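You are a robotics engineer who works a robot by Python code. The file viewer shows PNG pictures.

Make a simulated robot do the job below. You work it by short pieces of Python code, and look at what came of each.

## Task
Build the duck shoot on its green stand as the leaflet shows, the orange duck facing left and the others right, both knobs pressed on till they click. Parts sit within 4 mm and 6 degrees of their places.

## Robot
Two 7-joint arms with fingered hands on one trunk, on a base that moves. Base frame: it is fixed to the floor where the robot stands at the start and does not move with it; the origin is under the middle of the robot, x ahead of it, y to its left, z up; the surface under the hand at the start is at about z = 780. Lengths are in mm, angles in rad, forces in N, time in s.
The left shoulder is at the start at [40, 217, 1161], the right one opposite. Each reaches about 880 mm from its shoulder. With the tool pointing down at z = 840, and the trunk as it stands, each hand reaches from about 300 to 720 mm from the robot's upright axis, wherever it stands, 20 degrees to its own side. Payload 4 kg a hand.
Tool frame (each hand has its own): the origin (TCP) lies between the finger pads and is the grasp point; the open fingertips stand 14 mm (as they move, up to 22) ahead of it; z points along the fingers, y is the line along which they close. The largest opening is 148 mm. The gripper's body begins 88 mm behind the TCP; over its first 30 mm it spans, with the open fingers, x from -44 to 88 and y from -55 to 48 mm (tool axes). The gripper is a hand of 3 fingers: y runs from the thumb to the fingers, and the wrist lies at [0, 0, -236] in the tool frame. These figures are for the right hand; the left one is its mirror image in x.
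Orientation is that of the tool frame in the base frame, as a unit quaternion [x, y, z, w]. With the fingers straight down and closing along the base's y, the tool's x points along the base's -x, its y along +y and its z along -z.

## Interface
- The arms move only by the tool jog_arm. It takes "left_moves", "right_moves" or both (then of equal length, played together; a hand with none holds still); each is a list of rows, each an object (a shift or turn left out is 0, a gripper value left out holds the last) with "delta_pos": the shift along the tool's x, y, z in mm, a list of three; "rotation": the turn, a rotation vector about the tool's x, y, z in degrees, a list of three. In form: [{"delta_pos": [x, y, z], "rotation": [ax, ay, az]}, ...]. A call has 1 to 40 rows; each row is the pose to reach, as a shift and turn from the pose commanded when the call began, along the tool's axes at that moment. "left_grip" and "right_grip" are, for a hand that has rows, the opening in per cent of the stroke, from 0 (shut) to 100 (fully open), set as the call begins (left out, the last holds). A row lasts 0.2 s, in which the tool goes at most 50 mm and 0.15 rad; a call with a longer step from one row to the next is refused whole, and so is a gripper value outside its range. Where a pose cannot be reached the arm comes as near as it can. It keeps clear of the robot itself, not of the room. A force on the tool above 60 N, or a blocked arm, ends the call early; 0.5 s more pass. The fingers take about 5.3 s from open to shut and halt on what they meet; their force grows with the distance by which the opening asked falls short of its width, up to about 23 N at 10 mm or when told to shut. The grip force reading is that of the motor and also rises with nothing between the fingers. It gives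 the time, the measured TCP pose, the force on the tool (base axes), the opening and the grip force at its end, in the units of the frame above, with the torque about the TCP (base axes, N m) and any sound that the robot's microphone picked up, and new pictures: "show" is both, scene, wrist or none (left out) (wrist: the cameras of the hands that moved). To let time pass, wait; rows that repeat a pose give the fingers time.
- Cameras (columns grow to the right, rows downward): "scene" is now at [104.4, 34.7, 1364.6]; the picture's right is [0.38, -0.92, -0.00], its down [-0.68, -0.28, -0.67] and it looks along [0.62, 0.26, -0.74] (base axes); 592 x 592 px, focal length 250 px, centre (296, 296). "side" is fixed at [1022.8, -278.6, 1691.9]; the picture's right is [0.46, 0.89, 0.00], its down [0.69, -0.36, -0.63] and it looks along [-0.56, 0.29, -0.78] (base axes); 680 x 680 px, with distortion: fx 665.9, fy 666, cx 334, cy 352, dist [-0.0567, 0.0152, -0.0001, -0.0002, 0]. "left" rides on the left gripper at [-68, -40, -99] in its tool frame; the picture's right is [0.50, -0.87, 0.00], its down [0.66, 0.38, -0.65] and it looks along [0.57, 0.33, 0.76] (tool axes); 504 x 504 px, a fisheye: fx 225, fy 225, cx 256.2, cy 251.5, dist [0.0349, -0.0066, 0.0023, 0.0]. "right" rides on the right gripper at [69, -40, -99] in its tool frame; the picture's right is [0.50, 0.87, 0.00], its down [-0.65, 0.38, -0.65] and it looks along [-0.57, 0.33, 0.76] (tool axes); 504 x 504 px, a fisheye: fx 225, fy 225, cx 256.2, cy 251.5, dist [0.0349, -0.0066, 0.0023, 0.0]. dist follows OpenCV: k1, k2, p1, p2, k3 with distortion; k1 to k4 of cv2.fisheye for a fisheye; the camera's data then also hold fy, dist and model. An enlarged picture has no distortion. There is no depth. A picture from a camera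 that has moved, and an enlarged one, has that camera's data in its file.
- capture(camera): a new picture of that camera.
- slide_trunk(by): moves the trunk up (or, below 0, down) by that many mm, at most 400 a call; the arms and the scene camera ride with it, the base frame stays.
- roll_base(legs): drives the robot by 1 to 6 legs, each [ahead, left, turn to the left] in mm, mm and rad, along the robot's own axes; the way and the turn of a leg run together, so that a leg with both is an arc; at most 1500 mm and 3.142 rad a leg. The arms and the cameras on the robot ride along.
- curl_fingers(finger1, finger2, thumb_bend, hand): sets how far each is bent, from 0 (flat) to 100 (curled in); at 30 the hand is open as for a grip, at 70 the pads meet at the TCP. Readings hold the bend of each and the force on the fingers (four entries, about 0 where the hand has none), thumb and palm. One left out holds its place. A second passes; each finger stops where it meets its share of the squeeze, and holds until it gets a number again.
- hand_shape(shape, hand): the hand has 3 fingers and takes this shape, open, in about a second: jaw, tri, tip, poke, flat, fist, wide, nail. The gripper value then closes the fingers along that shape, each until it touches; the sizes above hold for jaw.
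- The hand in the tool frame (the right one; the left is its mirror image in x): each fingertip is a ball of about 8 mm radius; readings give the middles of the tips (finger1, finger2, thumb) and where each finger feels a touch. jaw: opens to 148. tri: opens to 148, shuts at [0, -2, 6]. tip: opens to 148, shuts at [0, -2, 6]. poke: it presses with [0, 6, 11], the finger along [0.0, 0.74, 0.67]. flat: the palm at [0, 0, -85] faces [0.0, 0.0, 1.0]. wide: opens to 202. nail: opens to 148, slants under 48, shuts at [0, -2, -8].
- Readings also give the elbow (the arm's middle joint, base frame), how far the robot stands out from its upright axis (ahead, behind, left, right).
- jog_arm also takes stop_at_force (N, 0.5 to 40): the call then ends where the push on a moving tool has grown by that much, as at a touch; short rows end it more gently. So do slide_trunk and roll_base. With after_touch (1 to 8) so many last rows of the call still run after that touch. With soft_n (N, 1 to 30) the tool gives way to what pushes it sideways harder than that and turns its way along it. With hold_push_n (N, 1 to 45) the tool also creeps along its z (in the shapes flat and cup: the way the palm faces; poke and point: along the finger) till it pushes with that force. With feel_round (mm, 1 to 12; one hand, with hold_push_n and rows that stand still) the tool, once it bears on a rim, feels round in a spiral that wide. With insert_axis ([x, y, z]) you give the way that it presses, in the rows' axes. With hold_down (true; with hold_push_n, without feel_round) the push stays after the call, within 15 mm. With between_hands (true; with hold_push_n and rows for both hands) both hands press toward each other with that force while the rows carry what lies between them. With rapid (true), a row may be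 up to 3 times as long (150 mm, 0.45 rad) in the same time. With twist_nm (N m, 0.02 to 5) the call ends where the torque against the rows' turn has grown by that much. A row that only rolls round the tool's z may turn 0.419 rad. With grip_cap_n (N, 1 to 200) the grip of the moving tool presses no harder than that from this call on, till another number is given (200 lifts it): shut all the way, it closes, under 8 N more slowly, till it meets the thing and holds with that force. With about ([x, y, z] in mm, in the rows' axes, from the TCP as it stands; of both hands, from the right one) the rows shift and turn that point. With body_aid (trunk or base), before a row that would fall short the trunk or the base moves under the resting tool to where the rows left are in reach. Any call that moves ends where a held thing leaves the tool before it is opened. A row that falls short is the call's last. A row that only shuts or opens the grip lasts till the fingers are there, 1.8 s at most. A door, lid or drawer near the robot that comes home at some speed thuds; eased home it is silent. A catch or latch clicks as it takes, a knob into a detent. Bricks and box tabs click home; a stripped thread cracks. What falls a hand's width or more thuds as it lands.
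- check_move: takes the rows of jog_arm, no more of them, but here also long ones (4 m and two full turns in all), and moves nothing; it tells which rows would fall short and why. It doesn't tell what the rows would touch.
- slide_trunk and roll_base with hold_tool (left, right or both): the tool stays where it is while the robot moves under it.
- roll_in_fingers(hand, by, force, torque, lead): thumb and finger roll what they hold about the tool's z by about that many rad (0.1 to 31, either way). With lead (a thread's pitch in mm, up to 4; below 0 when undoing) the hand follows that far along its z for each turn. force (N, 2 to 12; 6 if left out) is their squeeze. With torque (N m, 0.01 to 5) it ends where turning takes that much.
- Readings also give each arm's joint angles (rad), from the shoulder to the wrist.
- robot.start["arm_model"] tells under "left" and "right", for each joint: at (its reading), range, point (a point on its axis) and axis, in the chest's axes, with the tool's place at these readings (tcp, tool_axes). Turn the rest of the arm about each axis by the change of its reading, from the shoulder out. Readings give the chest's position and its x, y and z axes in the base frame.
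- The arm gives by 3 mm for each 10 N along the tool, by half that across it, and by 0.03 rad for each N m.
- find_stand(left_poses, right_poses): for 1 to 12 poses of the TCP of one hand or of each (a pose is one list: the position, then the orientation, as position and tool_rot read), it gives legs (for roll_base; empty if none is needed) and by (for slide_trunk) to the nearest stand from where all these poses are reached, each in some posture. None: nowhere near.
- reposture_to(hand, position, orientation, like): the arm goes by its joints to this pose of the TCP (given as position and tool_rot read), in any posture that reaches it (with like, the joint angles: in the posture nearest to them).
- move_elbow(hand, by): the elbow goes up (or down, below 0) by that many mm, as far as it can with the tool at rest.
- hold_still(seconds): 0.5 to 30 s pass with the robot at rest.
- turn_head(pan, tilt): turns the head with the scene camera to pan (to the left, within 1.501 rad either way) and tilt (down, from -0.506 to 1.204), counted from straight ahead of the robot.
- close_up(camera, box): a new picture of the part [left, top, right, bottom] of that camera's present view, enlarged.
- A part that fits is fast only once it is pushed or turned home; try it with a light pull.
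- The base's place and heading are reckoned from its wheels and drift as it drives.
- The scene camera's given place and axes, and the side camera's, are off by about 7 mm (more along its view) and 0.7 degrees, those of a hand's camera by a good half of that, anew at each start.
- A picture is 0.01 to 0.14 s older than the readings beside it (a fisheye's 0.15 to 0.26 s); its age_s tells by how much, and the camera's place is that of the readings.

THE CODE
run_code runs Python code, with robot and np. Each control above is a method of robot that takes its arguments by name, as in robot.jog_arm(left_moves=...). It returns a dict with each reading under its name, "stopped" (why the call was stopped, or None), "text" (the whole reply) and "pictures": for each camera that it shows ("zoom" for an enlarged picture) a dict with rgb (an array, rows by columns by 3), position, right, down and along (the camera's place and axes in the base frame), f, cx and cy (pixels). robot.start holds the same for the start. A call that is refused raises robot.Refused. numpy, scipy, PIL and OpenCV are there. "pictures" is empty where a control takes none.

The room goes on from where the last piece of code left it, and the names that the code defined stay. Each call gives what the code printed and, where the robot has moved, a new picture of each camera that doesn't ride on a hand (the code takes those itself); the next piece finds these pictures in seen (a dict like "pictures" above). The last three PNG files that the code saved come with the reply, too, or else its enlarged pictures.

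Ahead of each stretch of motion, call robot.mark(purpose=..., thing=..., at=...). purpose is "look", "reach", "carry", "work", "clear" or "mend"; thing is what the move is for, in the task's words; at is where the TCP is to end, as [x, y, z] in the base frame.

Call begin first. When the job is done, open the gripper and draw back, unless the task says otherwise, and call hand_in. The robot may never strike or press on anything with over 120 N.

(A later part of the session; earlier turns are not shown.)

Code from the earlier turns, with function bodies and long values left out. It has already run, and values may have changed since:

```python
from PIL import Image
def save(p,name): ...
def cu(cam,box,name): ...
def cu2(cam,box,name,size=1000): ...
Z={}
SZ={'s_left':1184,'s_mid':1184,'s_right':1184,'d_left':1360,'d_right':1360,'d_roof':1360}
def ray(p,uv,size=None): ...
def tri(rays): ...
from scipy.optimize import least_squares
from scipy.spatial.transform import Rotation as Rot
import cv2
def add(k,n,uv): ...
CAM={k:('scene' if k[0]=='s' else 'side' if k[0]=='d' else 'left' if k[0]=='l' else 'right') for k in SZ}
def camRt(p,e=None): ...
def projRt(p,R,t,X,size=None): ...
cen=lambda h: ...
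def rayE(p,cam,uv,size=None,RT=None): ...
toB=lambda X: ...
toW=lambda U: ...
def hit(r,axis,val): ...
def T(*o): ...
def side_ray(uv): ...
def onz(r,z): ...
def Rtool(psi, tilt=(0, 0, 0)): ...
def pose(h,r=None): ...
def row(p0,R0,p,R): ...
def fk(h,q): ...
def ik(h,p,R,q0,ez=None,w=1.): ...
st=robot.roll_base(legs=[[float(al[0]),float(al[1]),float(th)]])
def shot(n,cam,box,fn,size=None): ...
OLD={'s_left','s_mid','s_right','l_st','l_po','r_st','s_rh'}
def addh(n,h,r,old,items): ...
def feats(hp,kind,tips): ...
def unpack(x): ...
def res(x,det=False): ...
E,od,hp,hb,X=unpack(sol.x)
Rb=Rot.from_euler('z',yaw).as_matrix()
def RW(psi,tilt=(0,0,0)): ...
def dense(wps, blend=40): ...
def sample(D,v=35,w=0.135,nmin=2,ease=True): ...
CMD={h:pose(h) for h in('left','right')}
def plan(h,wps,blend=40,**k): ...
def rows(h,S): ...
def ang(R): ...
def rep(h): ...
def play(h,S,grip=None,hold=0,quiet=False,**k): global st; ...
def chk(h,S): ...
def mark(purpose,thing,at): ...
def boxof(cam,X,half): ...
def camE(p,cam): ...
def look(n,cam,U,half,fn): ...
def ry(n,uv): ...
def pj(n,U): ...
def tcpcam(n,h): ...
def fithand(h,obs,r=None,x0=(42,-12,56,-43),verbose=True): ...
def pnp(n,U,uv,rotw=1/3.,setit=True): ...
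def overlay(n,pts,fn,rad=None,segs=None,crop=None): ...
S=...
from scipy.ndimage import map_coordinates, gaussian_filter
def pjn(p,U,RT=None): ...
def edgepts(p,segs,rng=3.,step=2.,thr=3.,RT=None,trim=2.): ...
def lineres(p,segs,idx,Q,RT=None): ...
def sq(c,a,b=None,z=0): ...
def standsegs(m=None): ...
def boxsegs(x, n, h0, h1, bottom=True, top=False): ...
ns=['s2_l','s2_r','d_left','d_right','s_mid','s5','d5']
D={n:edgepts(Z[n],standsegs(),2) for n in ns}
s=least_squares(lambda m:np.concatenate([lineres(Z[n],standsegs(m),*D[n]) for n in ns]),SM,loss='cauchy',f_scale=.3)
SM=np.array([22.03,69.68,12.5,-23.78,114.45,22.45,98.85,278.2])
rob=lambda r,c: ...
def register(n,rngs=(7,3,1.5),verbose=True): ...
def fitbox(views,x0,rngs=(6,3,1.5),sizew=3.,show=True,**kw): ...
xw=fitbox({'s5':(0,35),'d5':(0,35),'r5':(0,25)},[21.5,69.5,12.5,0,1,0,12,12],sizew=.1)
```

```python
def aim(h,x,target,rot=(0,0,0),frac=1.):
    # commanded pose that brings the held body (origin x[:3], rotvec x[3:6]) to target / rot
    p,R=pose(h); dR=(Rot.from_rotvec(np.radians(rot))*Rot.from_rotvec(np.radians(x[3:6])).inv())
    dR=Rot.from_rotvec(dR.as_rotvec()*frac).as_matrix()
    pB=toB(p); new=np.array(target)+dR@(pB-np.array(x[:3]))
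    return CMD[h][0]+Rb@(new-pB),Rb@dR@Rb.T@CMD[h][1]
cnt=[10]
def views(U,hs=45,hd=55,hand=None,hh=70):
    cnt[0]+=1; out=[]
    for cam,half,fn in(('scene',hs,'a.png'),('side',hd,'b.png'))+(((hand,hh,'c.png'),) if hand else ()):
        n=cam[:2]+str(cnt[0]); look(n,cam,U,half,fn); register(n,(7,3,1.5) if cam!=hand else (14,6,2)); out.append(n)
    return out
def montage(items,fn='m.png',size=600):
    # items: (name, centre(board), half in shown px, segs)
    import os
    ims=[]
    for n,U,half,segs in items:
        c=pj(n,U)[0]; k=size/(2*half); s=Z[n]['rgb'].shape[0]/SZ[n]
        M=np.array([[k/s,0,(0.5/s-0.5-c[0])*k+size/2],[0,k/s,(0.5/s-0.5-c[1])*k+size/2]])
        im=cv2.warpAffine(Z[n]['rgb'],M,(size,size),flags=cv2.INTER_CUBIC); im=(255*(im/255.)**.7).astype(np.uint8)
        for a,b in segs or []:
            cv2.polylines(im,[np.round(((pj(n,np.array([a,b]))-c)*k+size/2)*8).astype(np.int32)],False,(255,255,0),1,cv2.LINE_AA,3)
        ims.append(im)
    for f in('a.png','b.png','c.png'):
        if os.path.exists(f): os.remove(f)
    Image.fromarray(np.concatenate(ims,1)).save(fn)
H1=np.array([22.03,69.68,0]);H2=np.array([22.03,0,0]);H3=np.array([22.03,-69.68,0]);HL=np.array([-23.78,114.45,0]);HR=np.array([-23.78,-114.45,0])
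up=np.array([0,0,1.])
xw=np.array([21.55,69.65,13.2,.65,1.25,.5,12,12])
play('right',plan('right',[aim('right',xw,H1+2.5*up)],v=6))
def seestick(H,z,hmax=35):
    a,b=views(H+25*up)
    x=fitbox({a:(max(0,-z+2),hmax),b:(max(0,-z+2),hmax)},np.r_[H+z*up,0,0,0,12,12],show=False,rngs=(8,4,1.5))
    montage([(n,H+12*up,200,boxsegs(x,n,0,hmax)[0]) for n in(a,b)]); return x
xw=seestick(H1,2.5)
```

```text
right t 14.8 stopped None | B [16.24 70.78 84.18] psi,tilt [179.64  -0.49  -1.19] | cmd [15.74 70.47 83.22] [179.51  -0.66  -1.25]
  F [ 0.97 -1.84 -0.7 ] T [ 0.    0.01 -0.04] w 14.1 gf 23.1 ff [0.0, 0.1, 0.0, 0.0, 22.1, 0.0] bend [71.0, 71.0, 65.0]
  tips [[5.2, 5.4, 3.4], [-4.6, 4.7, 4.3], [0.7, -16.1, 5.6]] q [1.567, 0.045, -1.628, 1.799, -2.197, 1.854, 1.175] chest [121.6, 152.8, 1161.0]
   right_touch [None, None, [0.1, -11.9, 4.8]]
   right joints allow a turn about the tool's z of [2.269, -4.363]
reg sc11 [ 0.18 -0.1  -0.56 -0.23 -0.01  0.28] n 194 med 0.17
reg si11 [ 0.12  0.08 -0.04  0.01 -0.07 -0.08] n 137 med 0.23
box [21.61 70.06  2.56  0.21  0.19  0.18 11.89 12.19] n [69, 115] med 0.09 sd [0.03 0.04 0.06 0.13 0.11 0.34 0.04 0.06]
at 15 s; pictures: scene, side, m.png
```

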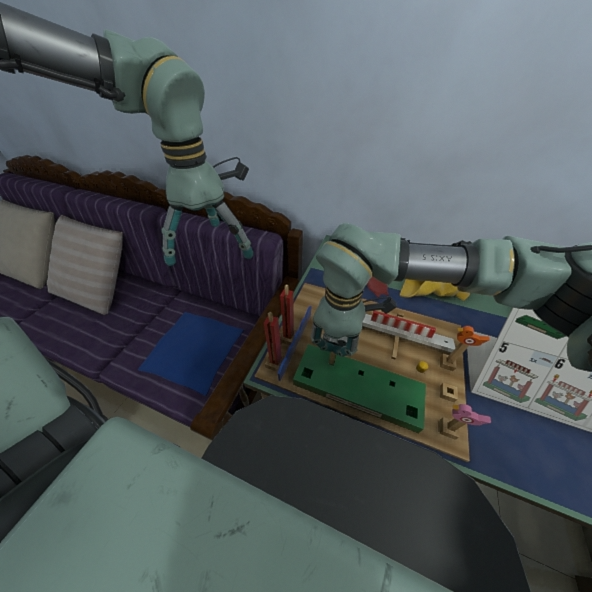

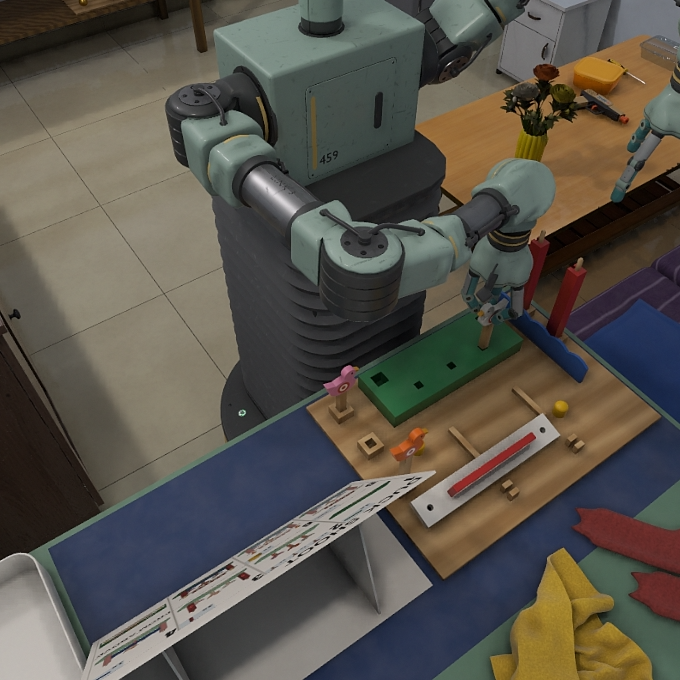

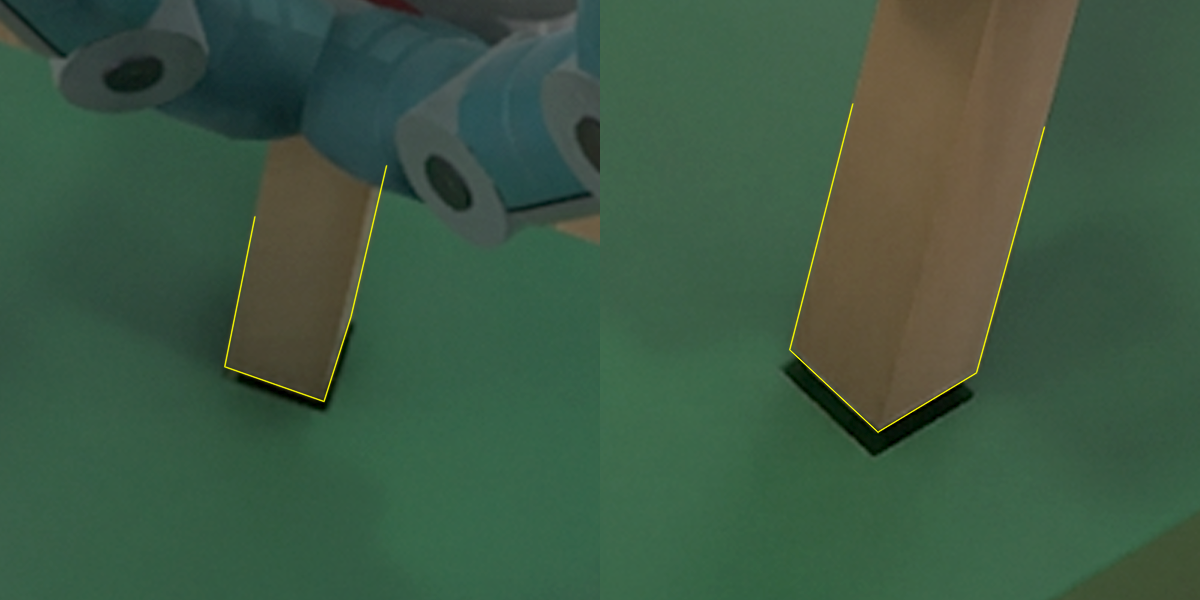

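```python
def insert(h,x,H,zs,force=3,**k):
    S=[aim(h,x,H+z*up) for z in zs]; c0=CMD[h]; p0=pose(h)[0]
    play(h,S,stop_at_force=force,quiet=True,**k)
    if st['stopped'] is not None:
        c=S[-1][0].copy(); c[2]=c0[0][2]+pose(h)[0][2]-p0[2]; CMD[h]=(c,S[-1][1])
    rep(h)
insert('right',xw,H1,[2,1,0,-1,-3,-6,-9,-12,-15,-17,-19,-21,-23])
a,b=views(H1+25*up); montage([(n,H1+20*up,300,None) for n in(a,b)])
```

```text
right t 18.2 stopped stopped in row 13 (right hand): the force on the tool changed by as much as was asked; the commanded pose now lies on the row's line, as far along as the tool got | B [16.15 72.41 60.18] psi,tilt [179.56  -0.98  -1.31] | cmd [15.89 70.41 59.22] [179.33  -0.87  -1.44]
  F [0.82 0.09 0.8 ] T [ 0.03  0.06 -0.03] w 14.4 gf 22.8 ff [0.1, 0.0, 0.0, 0.0, 22.8, 0.0] bend [71.0, 71.0, 65.0]
  tips [[5.8, 6.7, 3.0], [-5.4, 6.6, 2.3], [0.7, -16.1, 5.6]] q [1.529, 0.038, -1.663, 1.787, -2.229, 1.826, 1.185] chest [121.6, 152.9, 1161.0]
   right_touch [None, None, [0.5, -12.2, 4.5]]
   right joints allow a turn about the tool's z of [2.269, -4.363]
   stopped in row 13 (right hand) the force on the tool changed by as much as was asked; the commanded pose now lies on the row's line, as far along as the tool got
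reg sc12 [ 0.26 -0.06 -0.6  -0.24  0.04  0.22] n 175 med 0.17
reg si12 [ 0.11  0.06 -0.06  0.   -0.06 -0.05] n 77 med 0.3
at 18 s; pictures: scene, side, m.png
```

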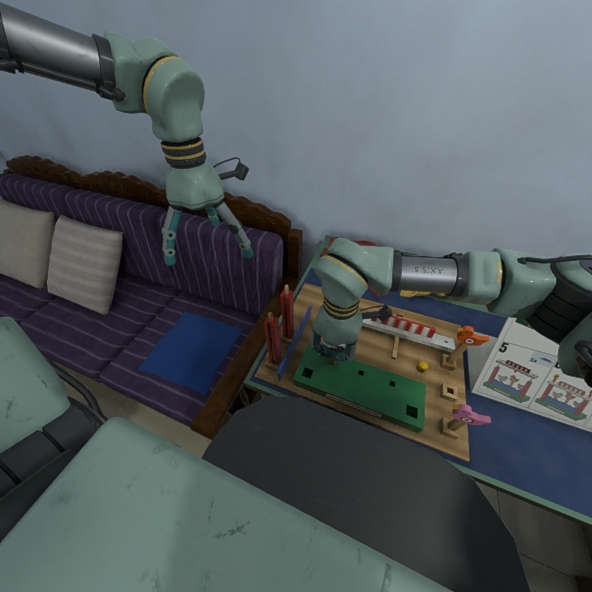

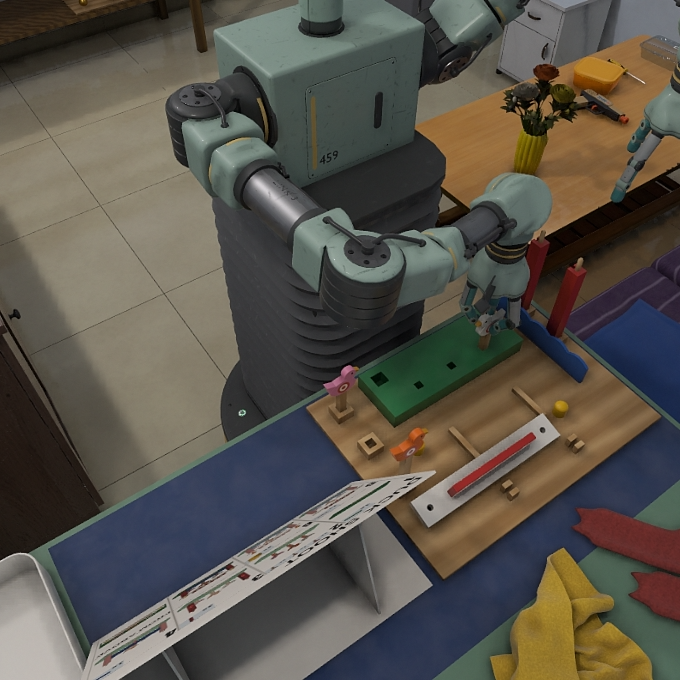

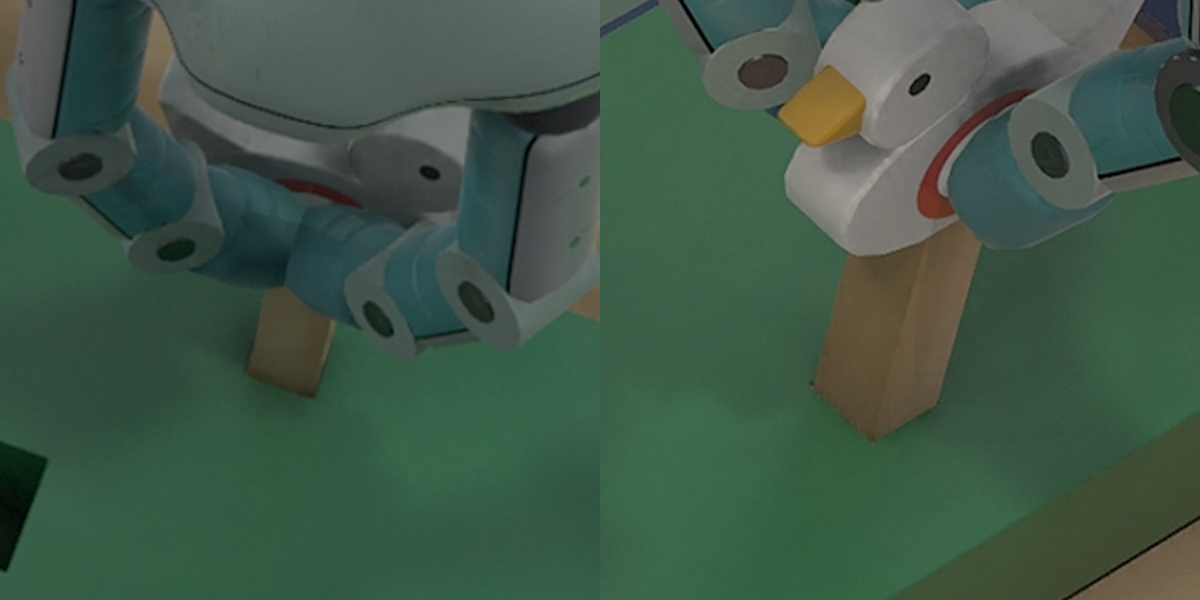

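```python
print('post hole floor',hit(ry('s2_l',(531,953)),0,-12.55),hit(ry('d_right',(603,360)),0,-35))
mark('clear','white duck',toW((16,70,130)))
play('right',[CMD['right']],grip=24,quiet=True); rep('right')
CMD['right']=((CMD['right'][0]+pose('right')[0])/2,pose('right')[1])
mark('reach','orange duck',toW((134,-193.7,88)))
S=plan('right',[(toW((16,71,150)),CMD['right'][1]),(toW((134,-193.7,168)),RW(180)),(toW((134,-193.7,135)),RW(180))],blend=[35,22],v=32)
play('right',S)
look('s6','scene',(134,-194,110),45,'a.png'); look('d6','side',(134,-194,130),60,'b.png')
def tipsB(h):
    p,R=pose(h); return [toB(R@np.array(t)+p) for t in st[h+'_fingertips']]
for n,fn in(('s6','a.png'),('d6','b.png')): overlay(n,tipsB('right'),fn,rad=8)
```

```text
post hole floor [-12.55 125.95 -23.88] [ -35.   -102.4   -25.06]
right t 19.9 stopped None | B [15.28 71.92 58.68] psi,tilt [179.56  -0.98  -1.31] | cmd [15.89 70.41 59.22] [179.33  -0.87  -1.44]
  F [ 0.16  0.48 -0.3 ] T [-0.02 -0.01  0.03] w 35.5 gf 0.0 ff [0.0, 0.0, 0.0, 0.1, 0.0, 0.0] bend [61.0, 61.0, 60.0]
  tips [[21.8, 12.8, 6.5], [-21.9, 13.1, 5.7], [-0.2, -25.7, 5.8]] q [1.529, 0.038, -1.663, 1.787, -2.231, 1.827, 1.189] chest [121.6, 152.8, 1161.0]
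   left_mean force [0.12, -0.15, -0.14]
   right_mean force [0.04, 0.12, 0.7]
   right joints allow a turn about the tool's z of [2.269, -4.363]
right t 23.4 stopped None | B [ 132.83 -193.09  135.68] psi,tilt [179.64  -0.1   -0.24] | cmd [ 134.  -193.7  135. ] [180.   0.   0.]
  F [-0.26 -0.47 -0.1 ] T [-0.   -0.01  0.  ] w 35.3 gf 0.0 ff [0.1, 0.1, 0.1, 0.0, 0.0, 0.0] bend [61.0, 60.0, 60.0]
  tips [[21.8, 12.8, 6.5], [-21.9, 13.1, 5.7], [-0.2, -25.7, 5.8]] q [1.737, 0.661, -1.71, 1.724, -2.032, 1.829, 0.482] chest [121.8, 150.3, 1161.5]
   right joints allow a turn about the tool's z of [2.967, -3.491]
at 23 s; pictures: scene, side, a.png, b.png
```

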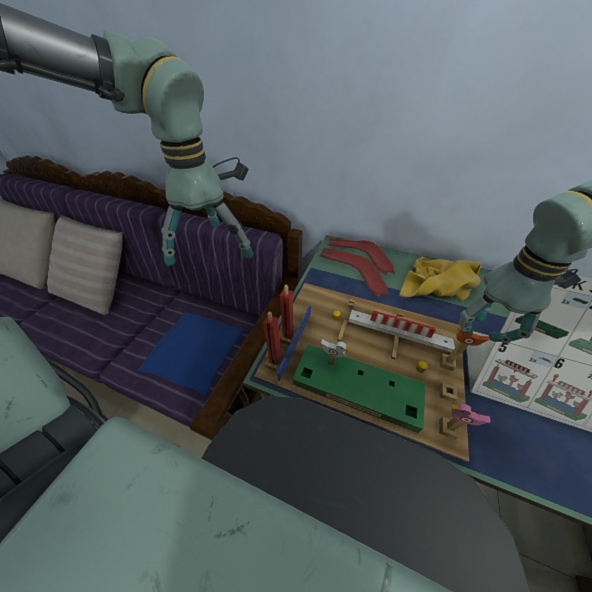

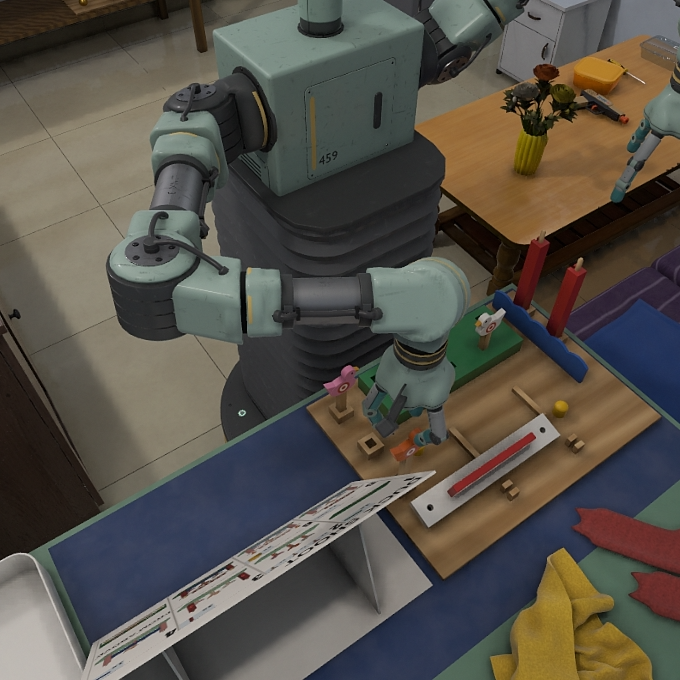

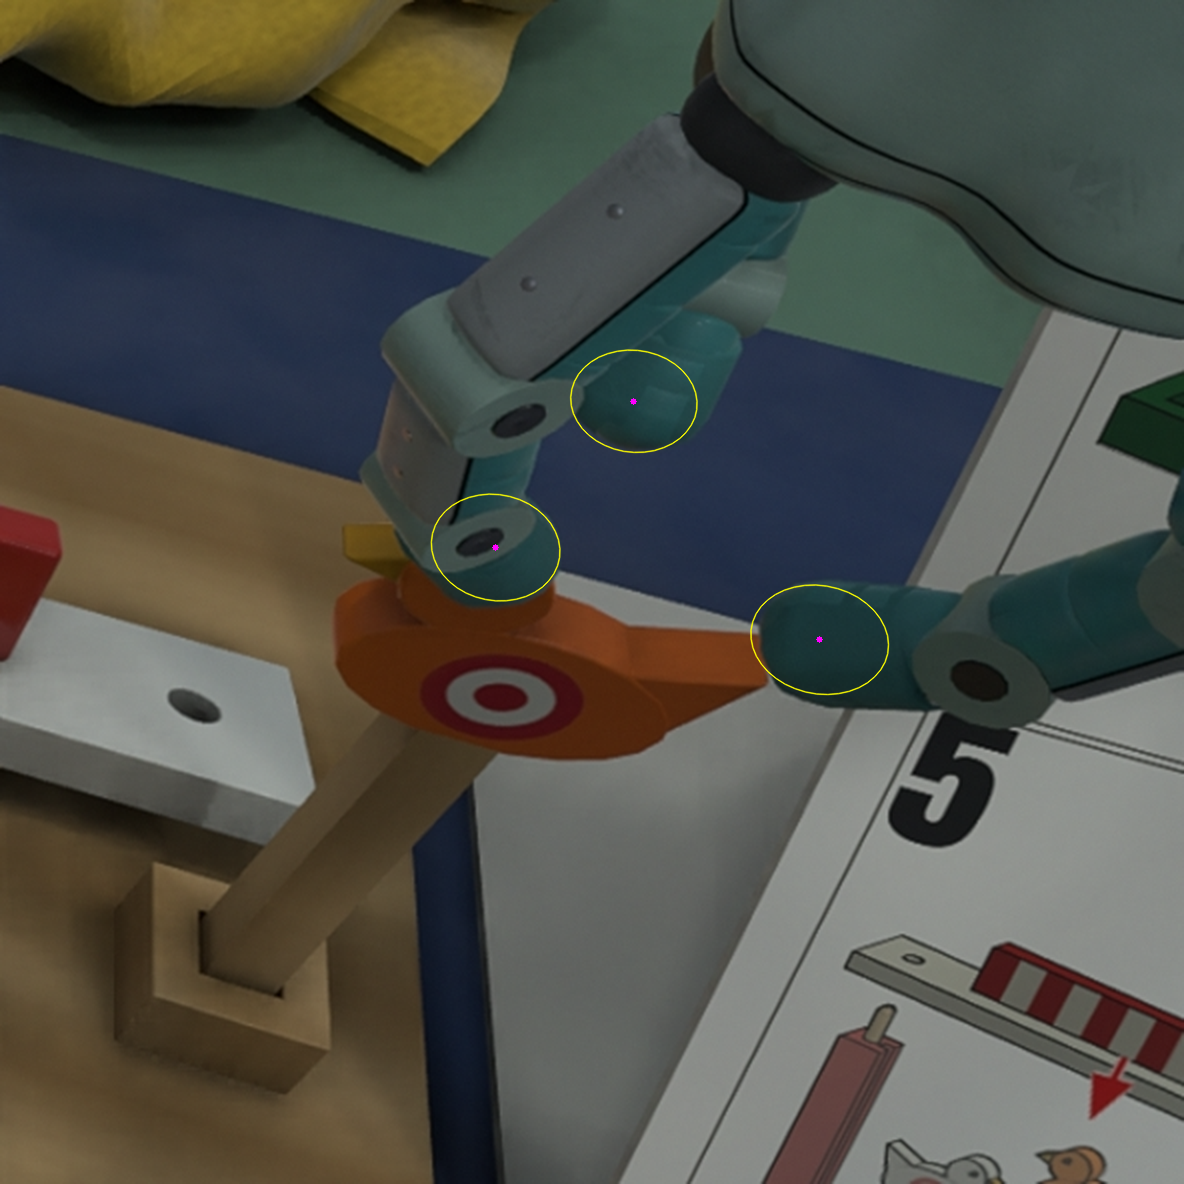

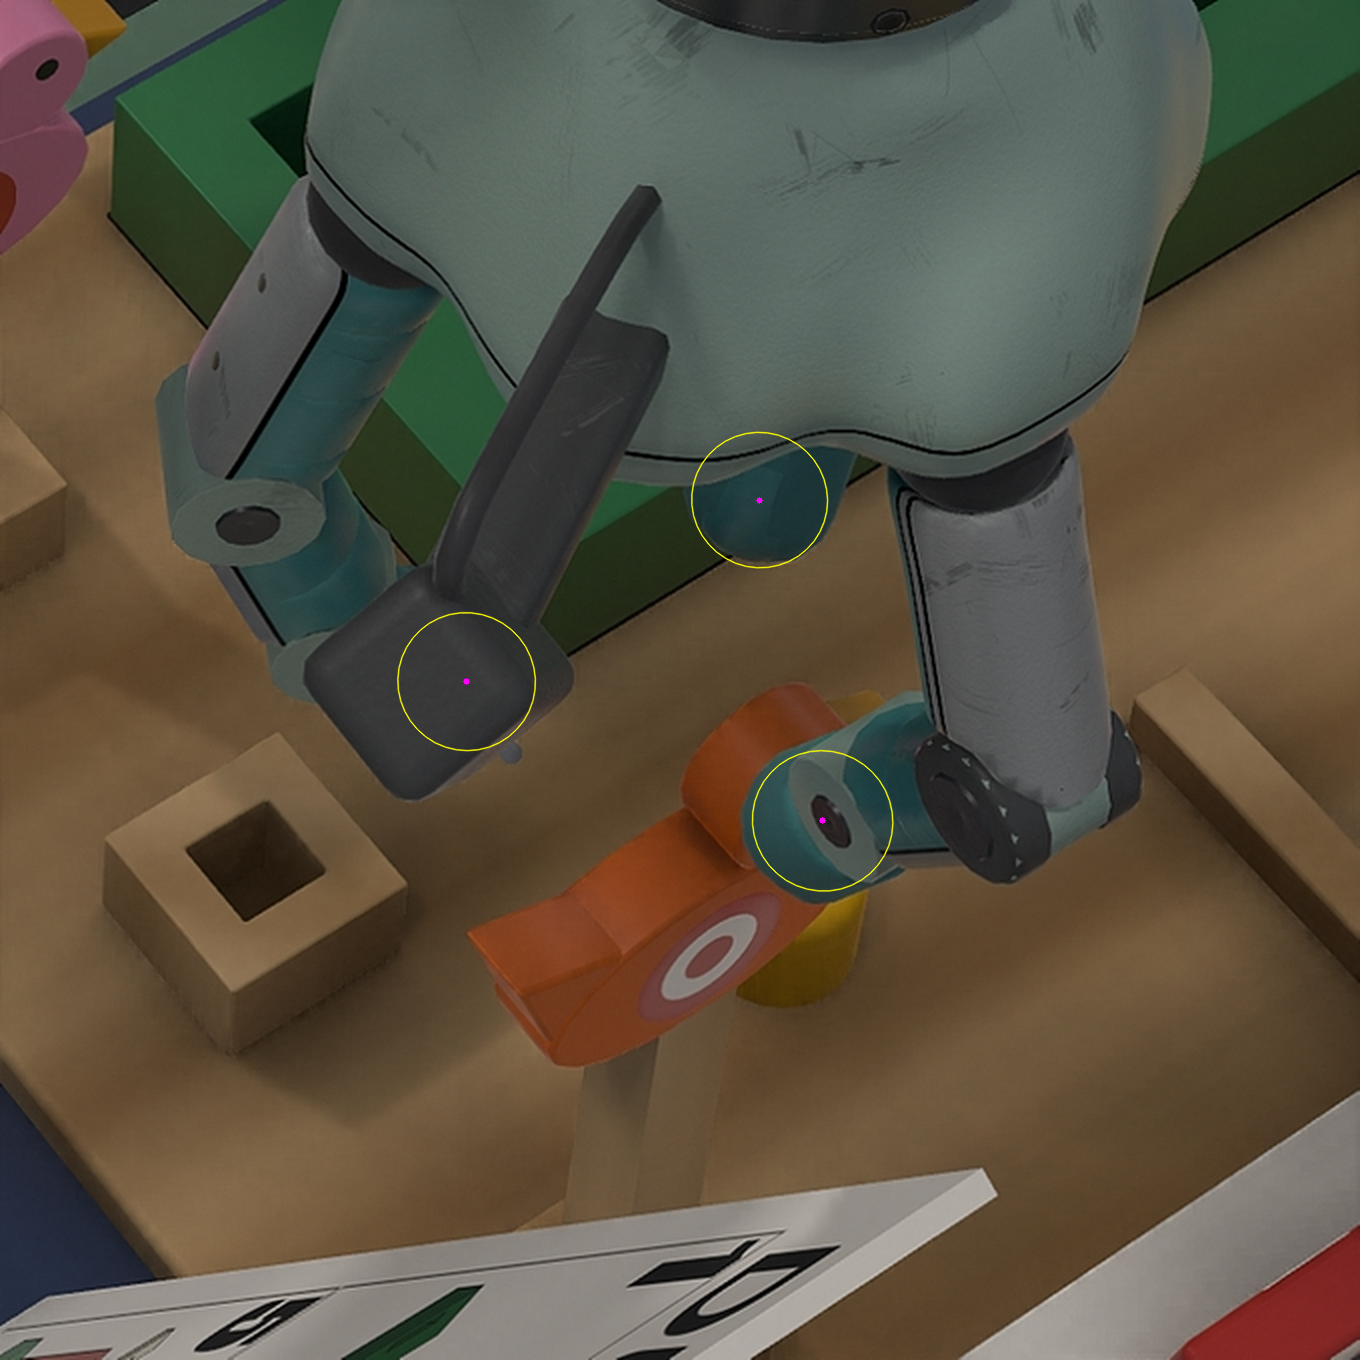

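```python
play('right',plan('right',[(toW((134.5,-193.9,88)),RW(180.3))],v=20),quiet=True)
play('right',[CMD['right']],grip=0)
assert st['right_grip_force']>15 and st['right_gripper_width']>8
mark('carry','orange duck',toW((17,0,91)))
S=plan('right',[(toW((134.8,-193.9,108)),RW(180.3))],v=8,ease=False)
S+=sample(dense([S[-1],(toW((134,-194,145)),RW(180)),(toW((17,0,145)),RW(180,(0,-1,0))),(toW((17,0,124)),RW(180,(0,-1,0)))],blend=[22,15]),v=32)
play('right',S)
a,b=views(H2+40*up,55,65)
```

```text
right t 26.8 stopped None | B [ 135.1  -194.29   88.28] psi,tilt [180.12   0.31  -0.18] | cmd [ 134.5 -193.9   88. ] [180.3   0.    0. ]
  F [ 0.28 -0.14  0.1 ] T [-0.02 -0.07 -0.01] w 14.0 gf 23.0 ff [0.0, 0.1, 0.0, 0.0, 21.2, 0.0] bend [71.0, 71.0, 64.0]
  tips [[5.6, 5.1, 3.7], [-4.6, 5.0, 3.5], [-0.2, -17.2, 5.2]] q [1.641, 0.663, -1.719, 1.721, -2.072, 1.745, 0.51] chest [121.7, 150.3, 1161.5]
   left_mean force [0.08, -0.16, 0.09]
   right_mean force [-0.07, -0.07, 0.27]
   right_touch [None, None, [-0.2, -12.0, 4.6]]
   right joints allow a turn about the tool's z of [2.967, -3.491]
right t 30.8 stopped None | B [ 16.13  -0.5  124.98] psi,tilt [179.71   0.25  -1.15] | cmd [ 17.  -0. 124.] [180.   0.  -1.]
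  F [-0.06  0.31 -0.1 ] T [ 0.02 -0.03  0.  ] w 14.0 gf 22.9 ff [0.0, 0.0, 0.0, 0.0, 21.0, 0.0] bend [71.0, 71.0, 64.0]
  tips [[5.6, 5.1, 3.7], [-4.6, 5.0, 3.5], [-0.2, -17.2, 5.2]] q [1.639, 0.255, -1.576, 1.984, -2.133, 1.883, 1.131] chest [121.3, 153.4, 1161.2]
   right_touch [None, None, [-0.6, -11.9, 5.2]]
   right joints allow a turn about the tool's z of [2.443, -4.189]
reg sc13 [ 0.17 -0.15 -0.43  0.09  0.05 -0.02] n 218 med 0.14
reg si13 [ 0.06  0.11  0.    0.04 -0.02 -0.03] n 107 med 0.29
at 31 s; pictures: scene, side, a.png, b.png
```

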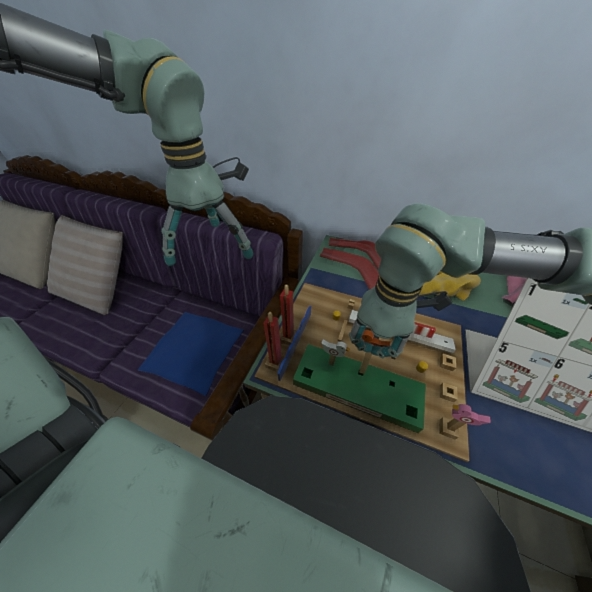

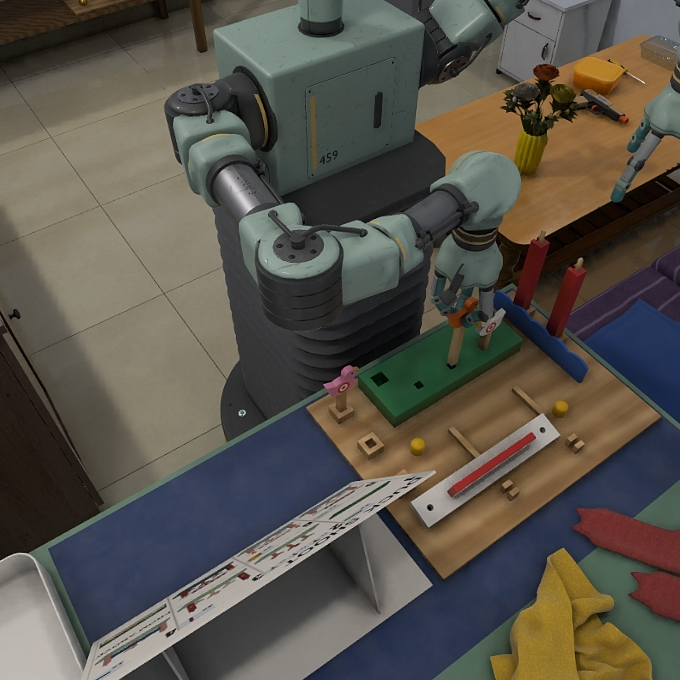

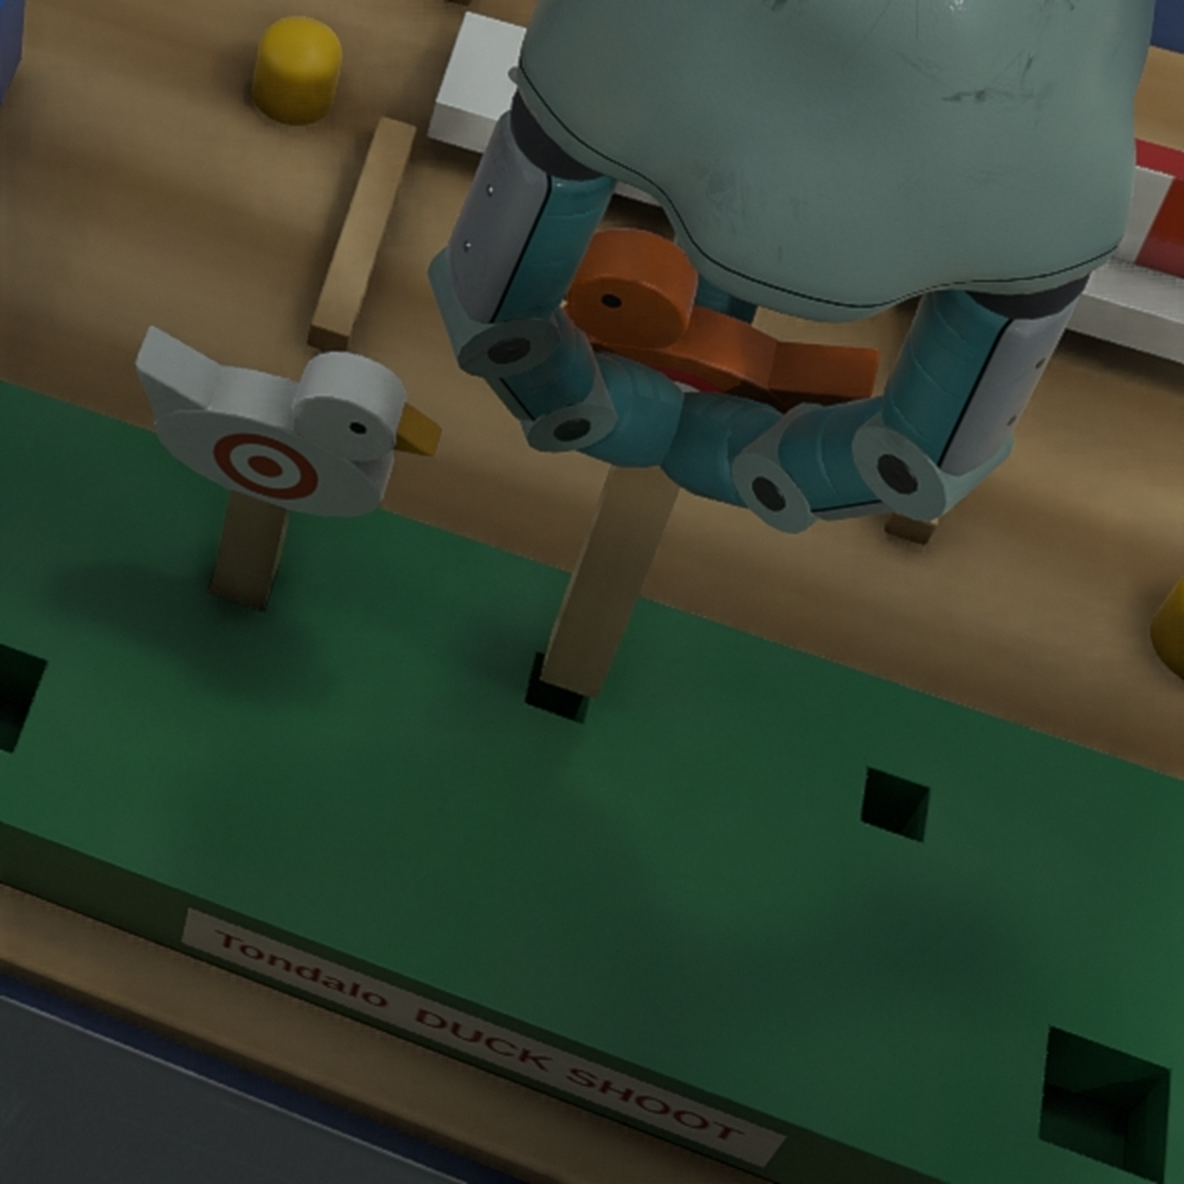

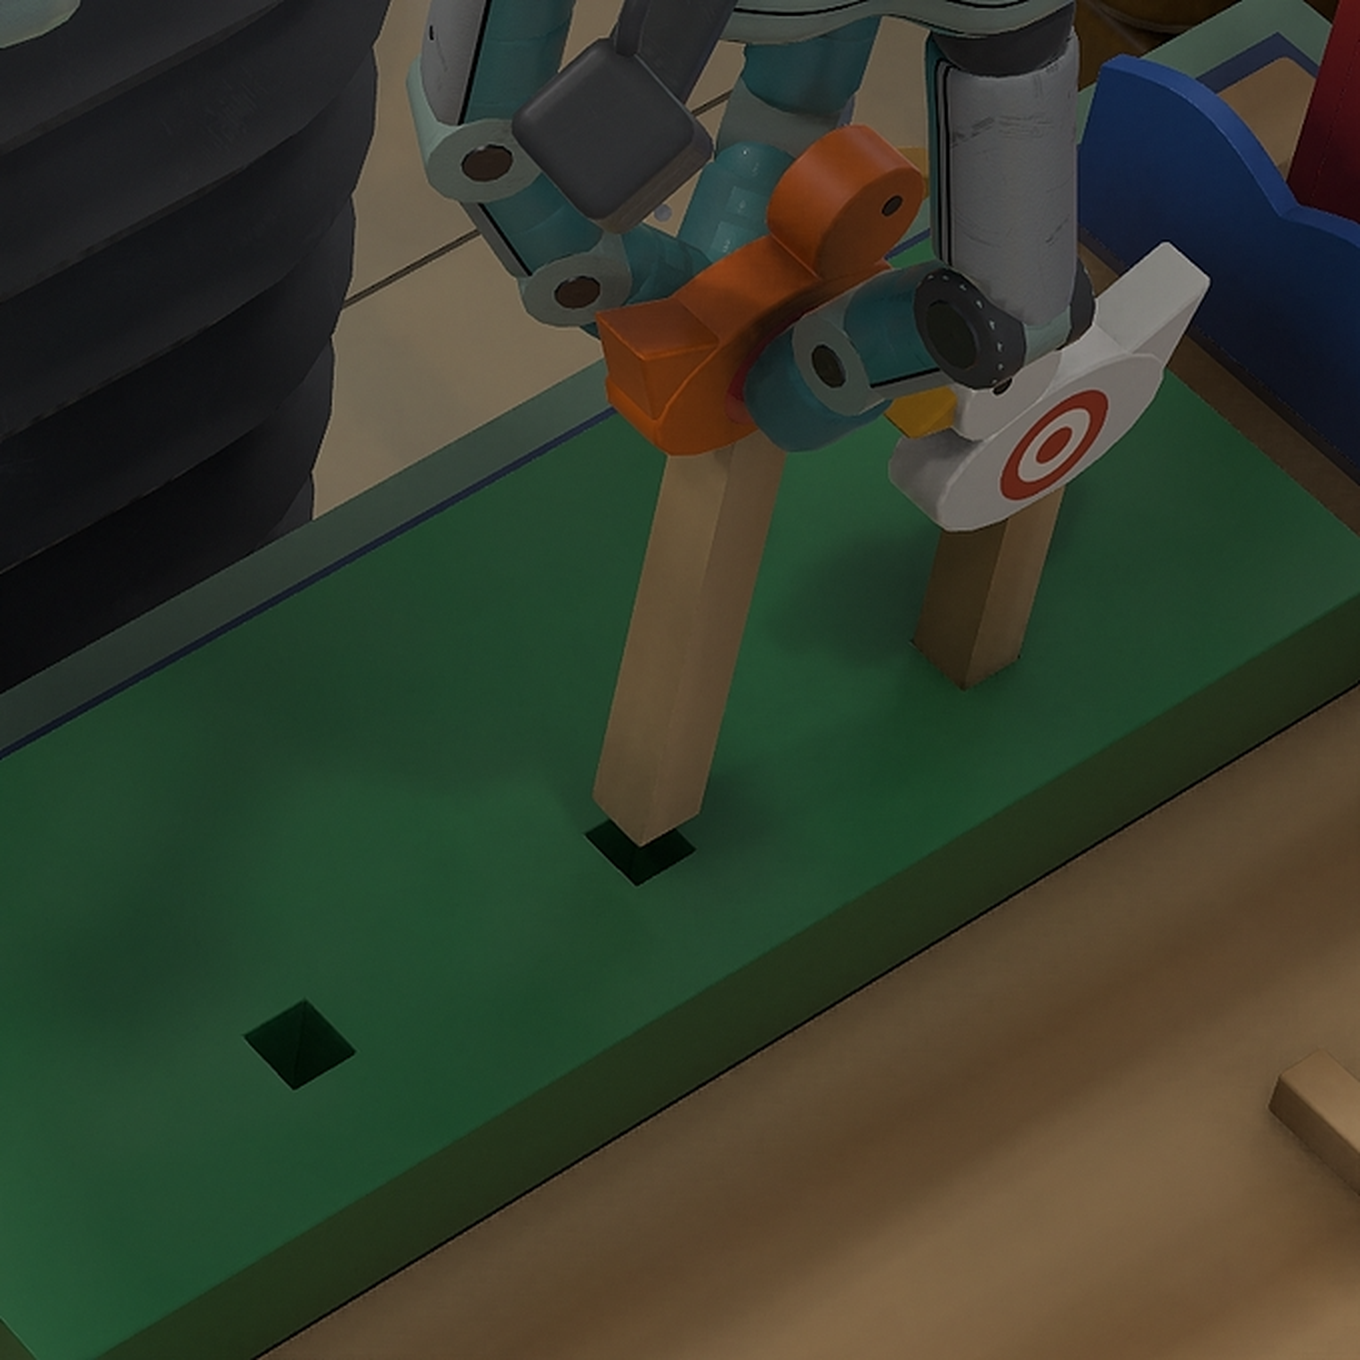

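```python
print('white target',hit(ry(a,(265,466)),0,16),hit(ry(b,(1053,446)),0,28))
c,e=T((a,(597,697)),(b,(593,799))); print(c,e)
xo=fitbox({a:(0,60),b:(0,65)},np.r_[c+[6,6,0],0,1,0,12,12],show=False)
montage([(n,H2+30*up,300,boxsegs(xo,n,0,60)[0]) for n in(a,b)],'m0.png')
assert np.abs(xo[3:6]).max()<5 and np.abs(xo[:2]-H2[:2]).max()<5
play('right',plan('right',[aim('right',xo,H2+2.5*up)],v=5))
xo=seestick(H2,2.5,55)
```

```text
white target [16.   69.36 56.56] [28.   69.81 56.07]
[16.71 -7.01 10.78] [0.02 0.02]
box [22.21 -1.05 10.46 -0.83  0.16 -0.9  11.88 12.18] n [78, 150] med 0.05 sd [0.03 0.03 0.07 0.07 0.07 0.31 0.05 0.05]
right t 32.1 stopped None | B [ 15.65  -1.85 116.38] psi,tilt [180.6    0.89  -1.35] | cmd [ 16.5   -0.71 116.02] [180.88   0.85  -1.16]
  F [-0.44 -0.25 -0.6 ] T [ 0.   -0.04  0.02] w 14.0 gf 22.7 ff [0.1, 0.1, 0.0, 0.0, 20.8, 0.0] bend [71.0, 71.0, 64.0]
  tips [[5.6, 5.1, 3.7], [-4.6, 5.0, 3.5], [-0.2, -17.2, 5.2]] q [1.623, 0.264, -1.585, 1.997, -2.147, 1.864, 1.127] chest [121.3, 153.4, 1161.2]
   right_touch [None, None, [0.5, -11.6, 5.4]]
   right joints allow a turn about the tool's z of [2.443, -4.189]
reg sc14 [ 0.14 -0.19 -0.17  0.2   0.1  -0.33] n 126 med 0.14
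reg si14 [ 0.05  0.07 -0.03  0.02 -0.03 -0.02] n 98 med 0.31
box [22.53 -1.66  2.78 -0.07  0.24 -5.65 12.03 11.85] n [99, 150] med 0.11 sd [0.04 0.04 0.08 0.07 0.08 0.37 0.07 0.07]
at 32 s; pictures: scene, side, m0.png, m.png
```

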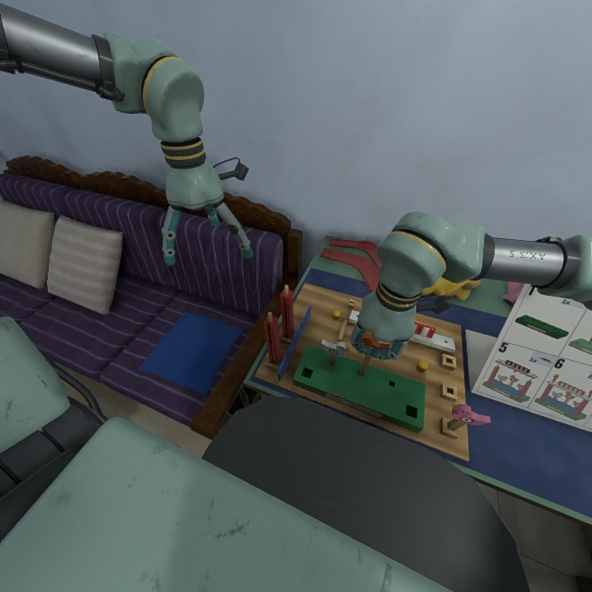

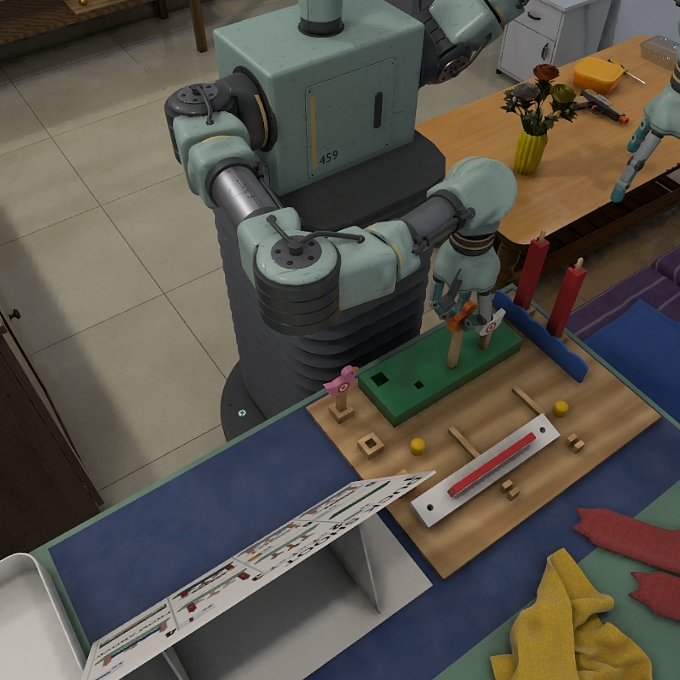

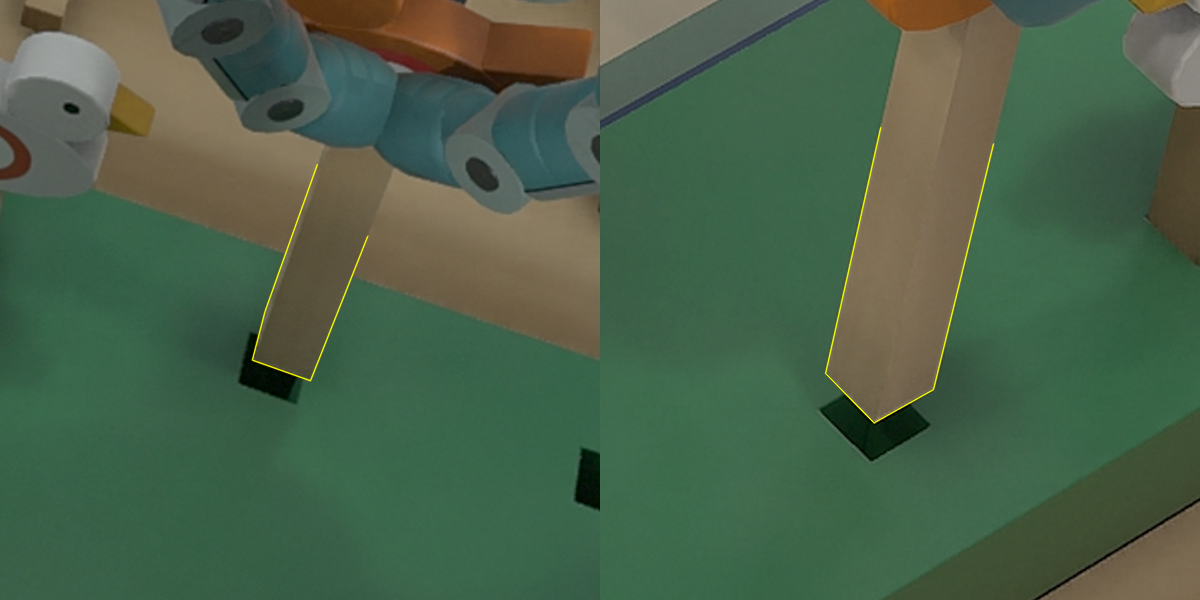

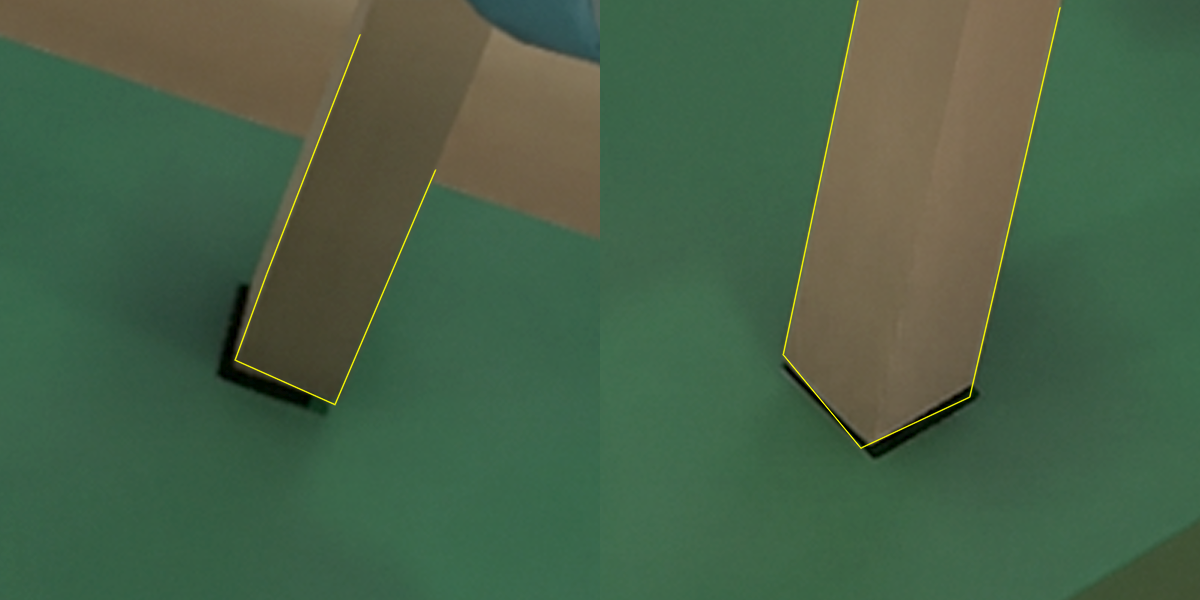

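```python
def edgeptsR(p,segs,inside,rng=3.,step=2.,thr=3.,trim=2.,wv=(1,-.35,0)):
    # edges where the chosen colour mix falls going outward from the point 'inside'
    img=gaussian_filter(p['rgb'].astype(float)@np.array(wv,float),0.6); out=[]; W=img.shape[0]; o=np.arange(-rng-1,rng+1.01,.25)
    for i,(a,b) in enumerate(segs):
        A,B=pjn(p,np.array([a,b])); L=np.linalg.norm(B-A)
        if L<2*trim+2: continue
        t=(B-A)/L; nn=np.array([-t[1],t[0]]); nn*=np.sign((A-pjn(p,inside)[0])@nn)
        for s in np.linspace(trim,L-trim,int(min(60,max(2,(L-2*trim)/step)))):
            c=A+t*s
            if min(c)<rng+3 or max(c)>W-rng-4: continue
            pr=sum(map_coordinates(img,(c+dt*t+o[:,None]*nn).T[::-1],order=1) for dt in(-1,0,1))/3
            g=-(pr[6:]-pr[:-6])/1.5; oo=o[3:-3]; j=int(np.argmax(g))
            if g[j]<thr or j<2 or j>len(g)-3: continue
            lo=j;hi=j
            while lo>0 and g[lo-1]>.7*g[j]: lo-=1
            while hi<len(g)-1 and g[hi+1]>.7*g[j]: hi+=1
            w=g[lo:hi+1]-.7*g[j]; out.append((i,c+nn*(oo[lo:hi+1]@w/w.sum())))
    return np.array([i for i,_ in out],int),np.array([q for _,q in out]).reshape(-1,2)
def fitbox(views,x0,rngs=(8,4,1.5),sizew=3.,show=False,rotw=0.3,wv=(1,-.35,0),**kw):
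    x=np.array(x0,float)
    for rng in rngs:
        D={}
        for n,(h0,h1) in views.items():
            Z[n]['vis']=None; segs,Z[n]['vis']=boxsegs(x,n,h0,h1,**kw)
            D[n]=edgeptsR(Z[n],segs,x[:3]+up*(h0+h1)/2,rng,wv=wv) if rng>2 else edgepts(Z[n],segs,rng)
        f=lambda x:np.concatenate([rob(lineres(Z[n],boxsegs(x,n,*views[n],**kw)[0],*D[n]),max(.5,rng/3)) for n in views]+[(x[6:]-np.array(x0[6:]))*sizew,(x[3:6]-np.array(x0[3:6]))*rotw])
        s=least_squares(f,x); x=s.x
    print('box',x,'n',[len(D[n][0]) for n in views],'med',np.median(abs(s.fun)).round(2),'sd',np.sqrt(np.diag(np.linalg.pinv(s.jac.T@s.jac)))*.5)
    return x
a,b='sc14','si14'
xo=fitbox({a:(0,55),b:(0,55)},np.r_[H2+2.5*up,0,0,0,12,12],rotw=1)
montage([(n,H2+12*up,200,boxsegs(xo,n,0,55)[0]) for n in(a,b)])
```

```text
box [22.17 -1.12  2.59 -0.37 -0.13 -0.33 11.83 12.2 ] n [104, 156] med 0.08 sd [0.03 0.03 0.05 0.06 0.06 0.21 0.04 0.04]
at 32 s; pictures: m.png
```

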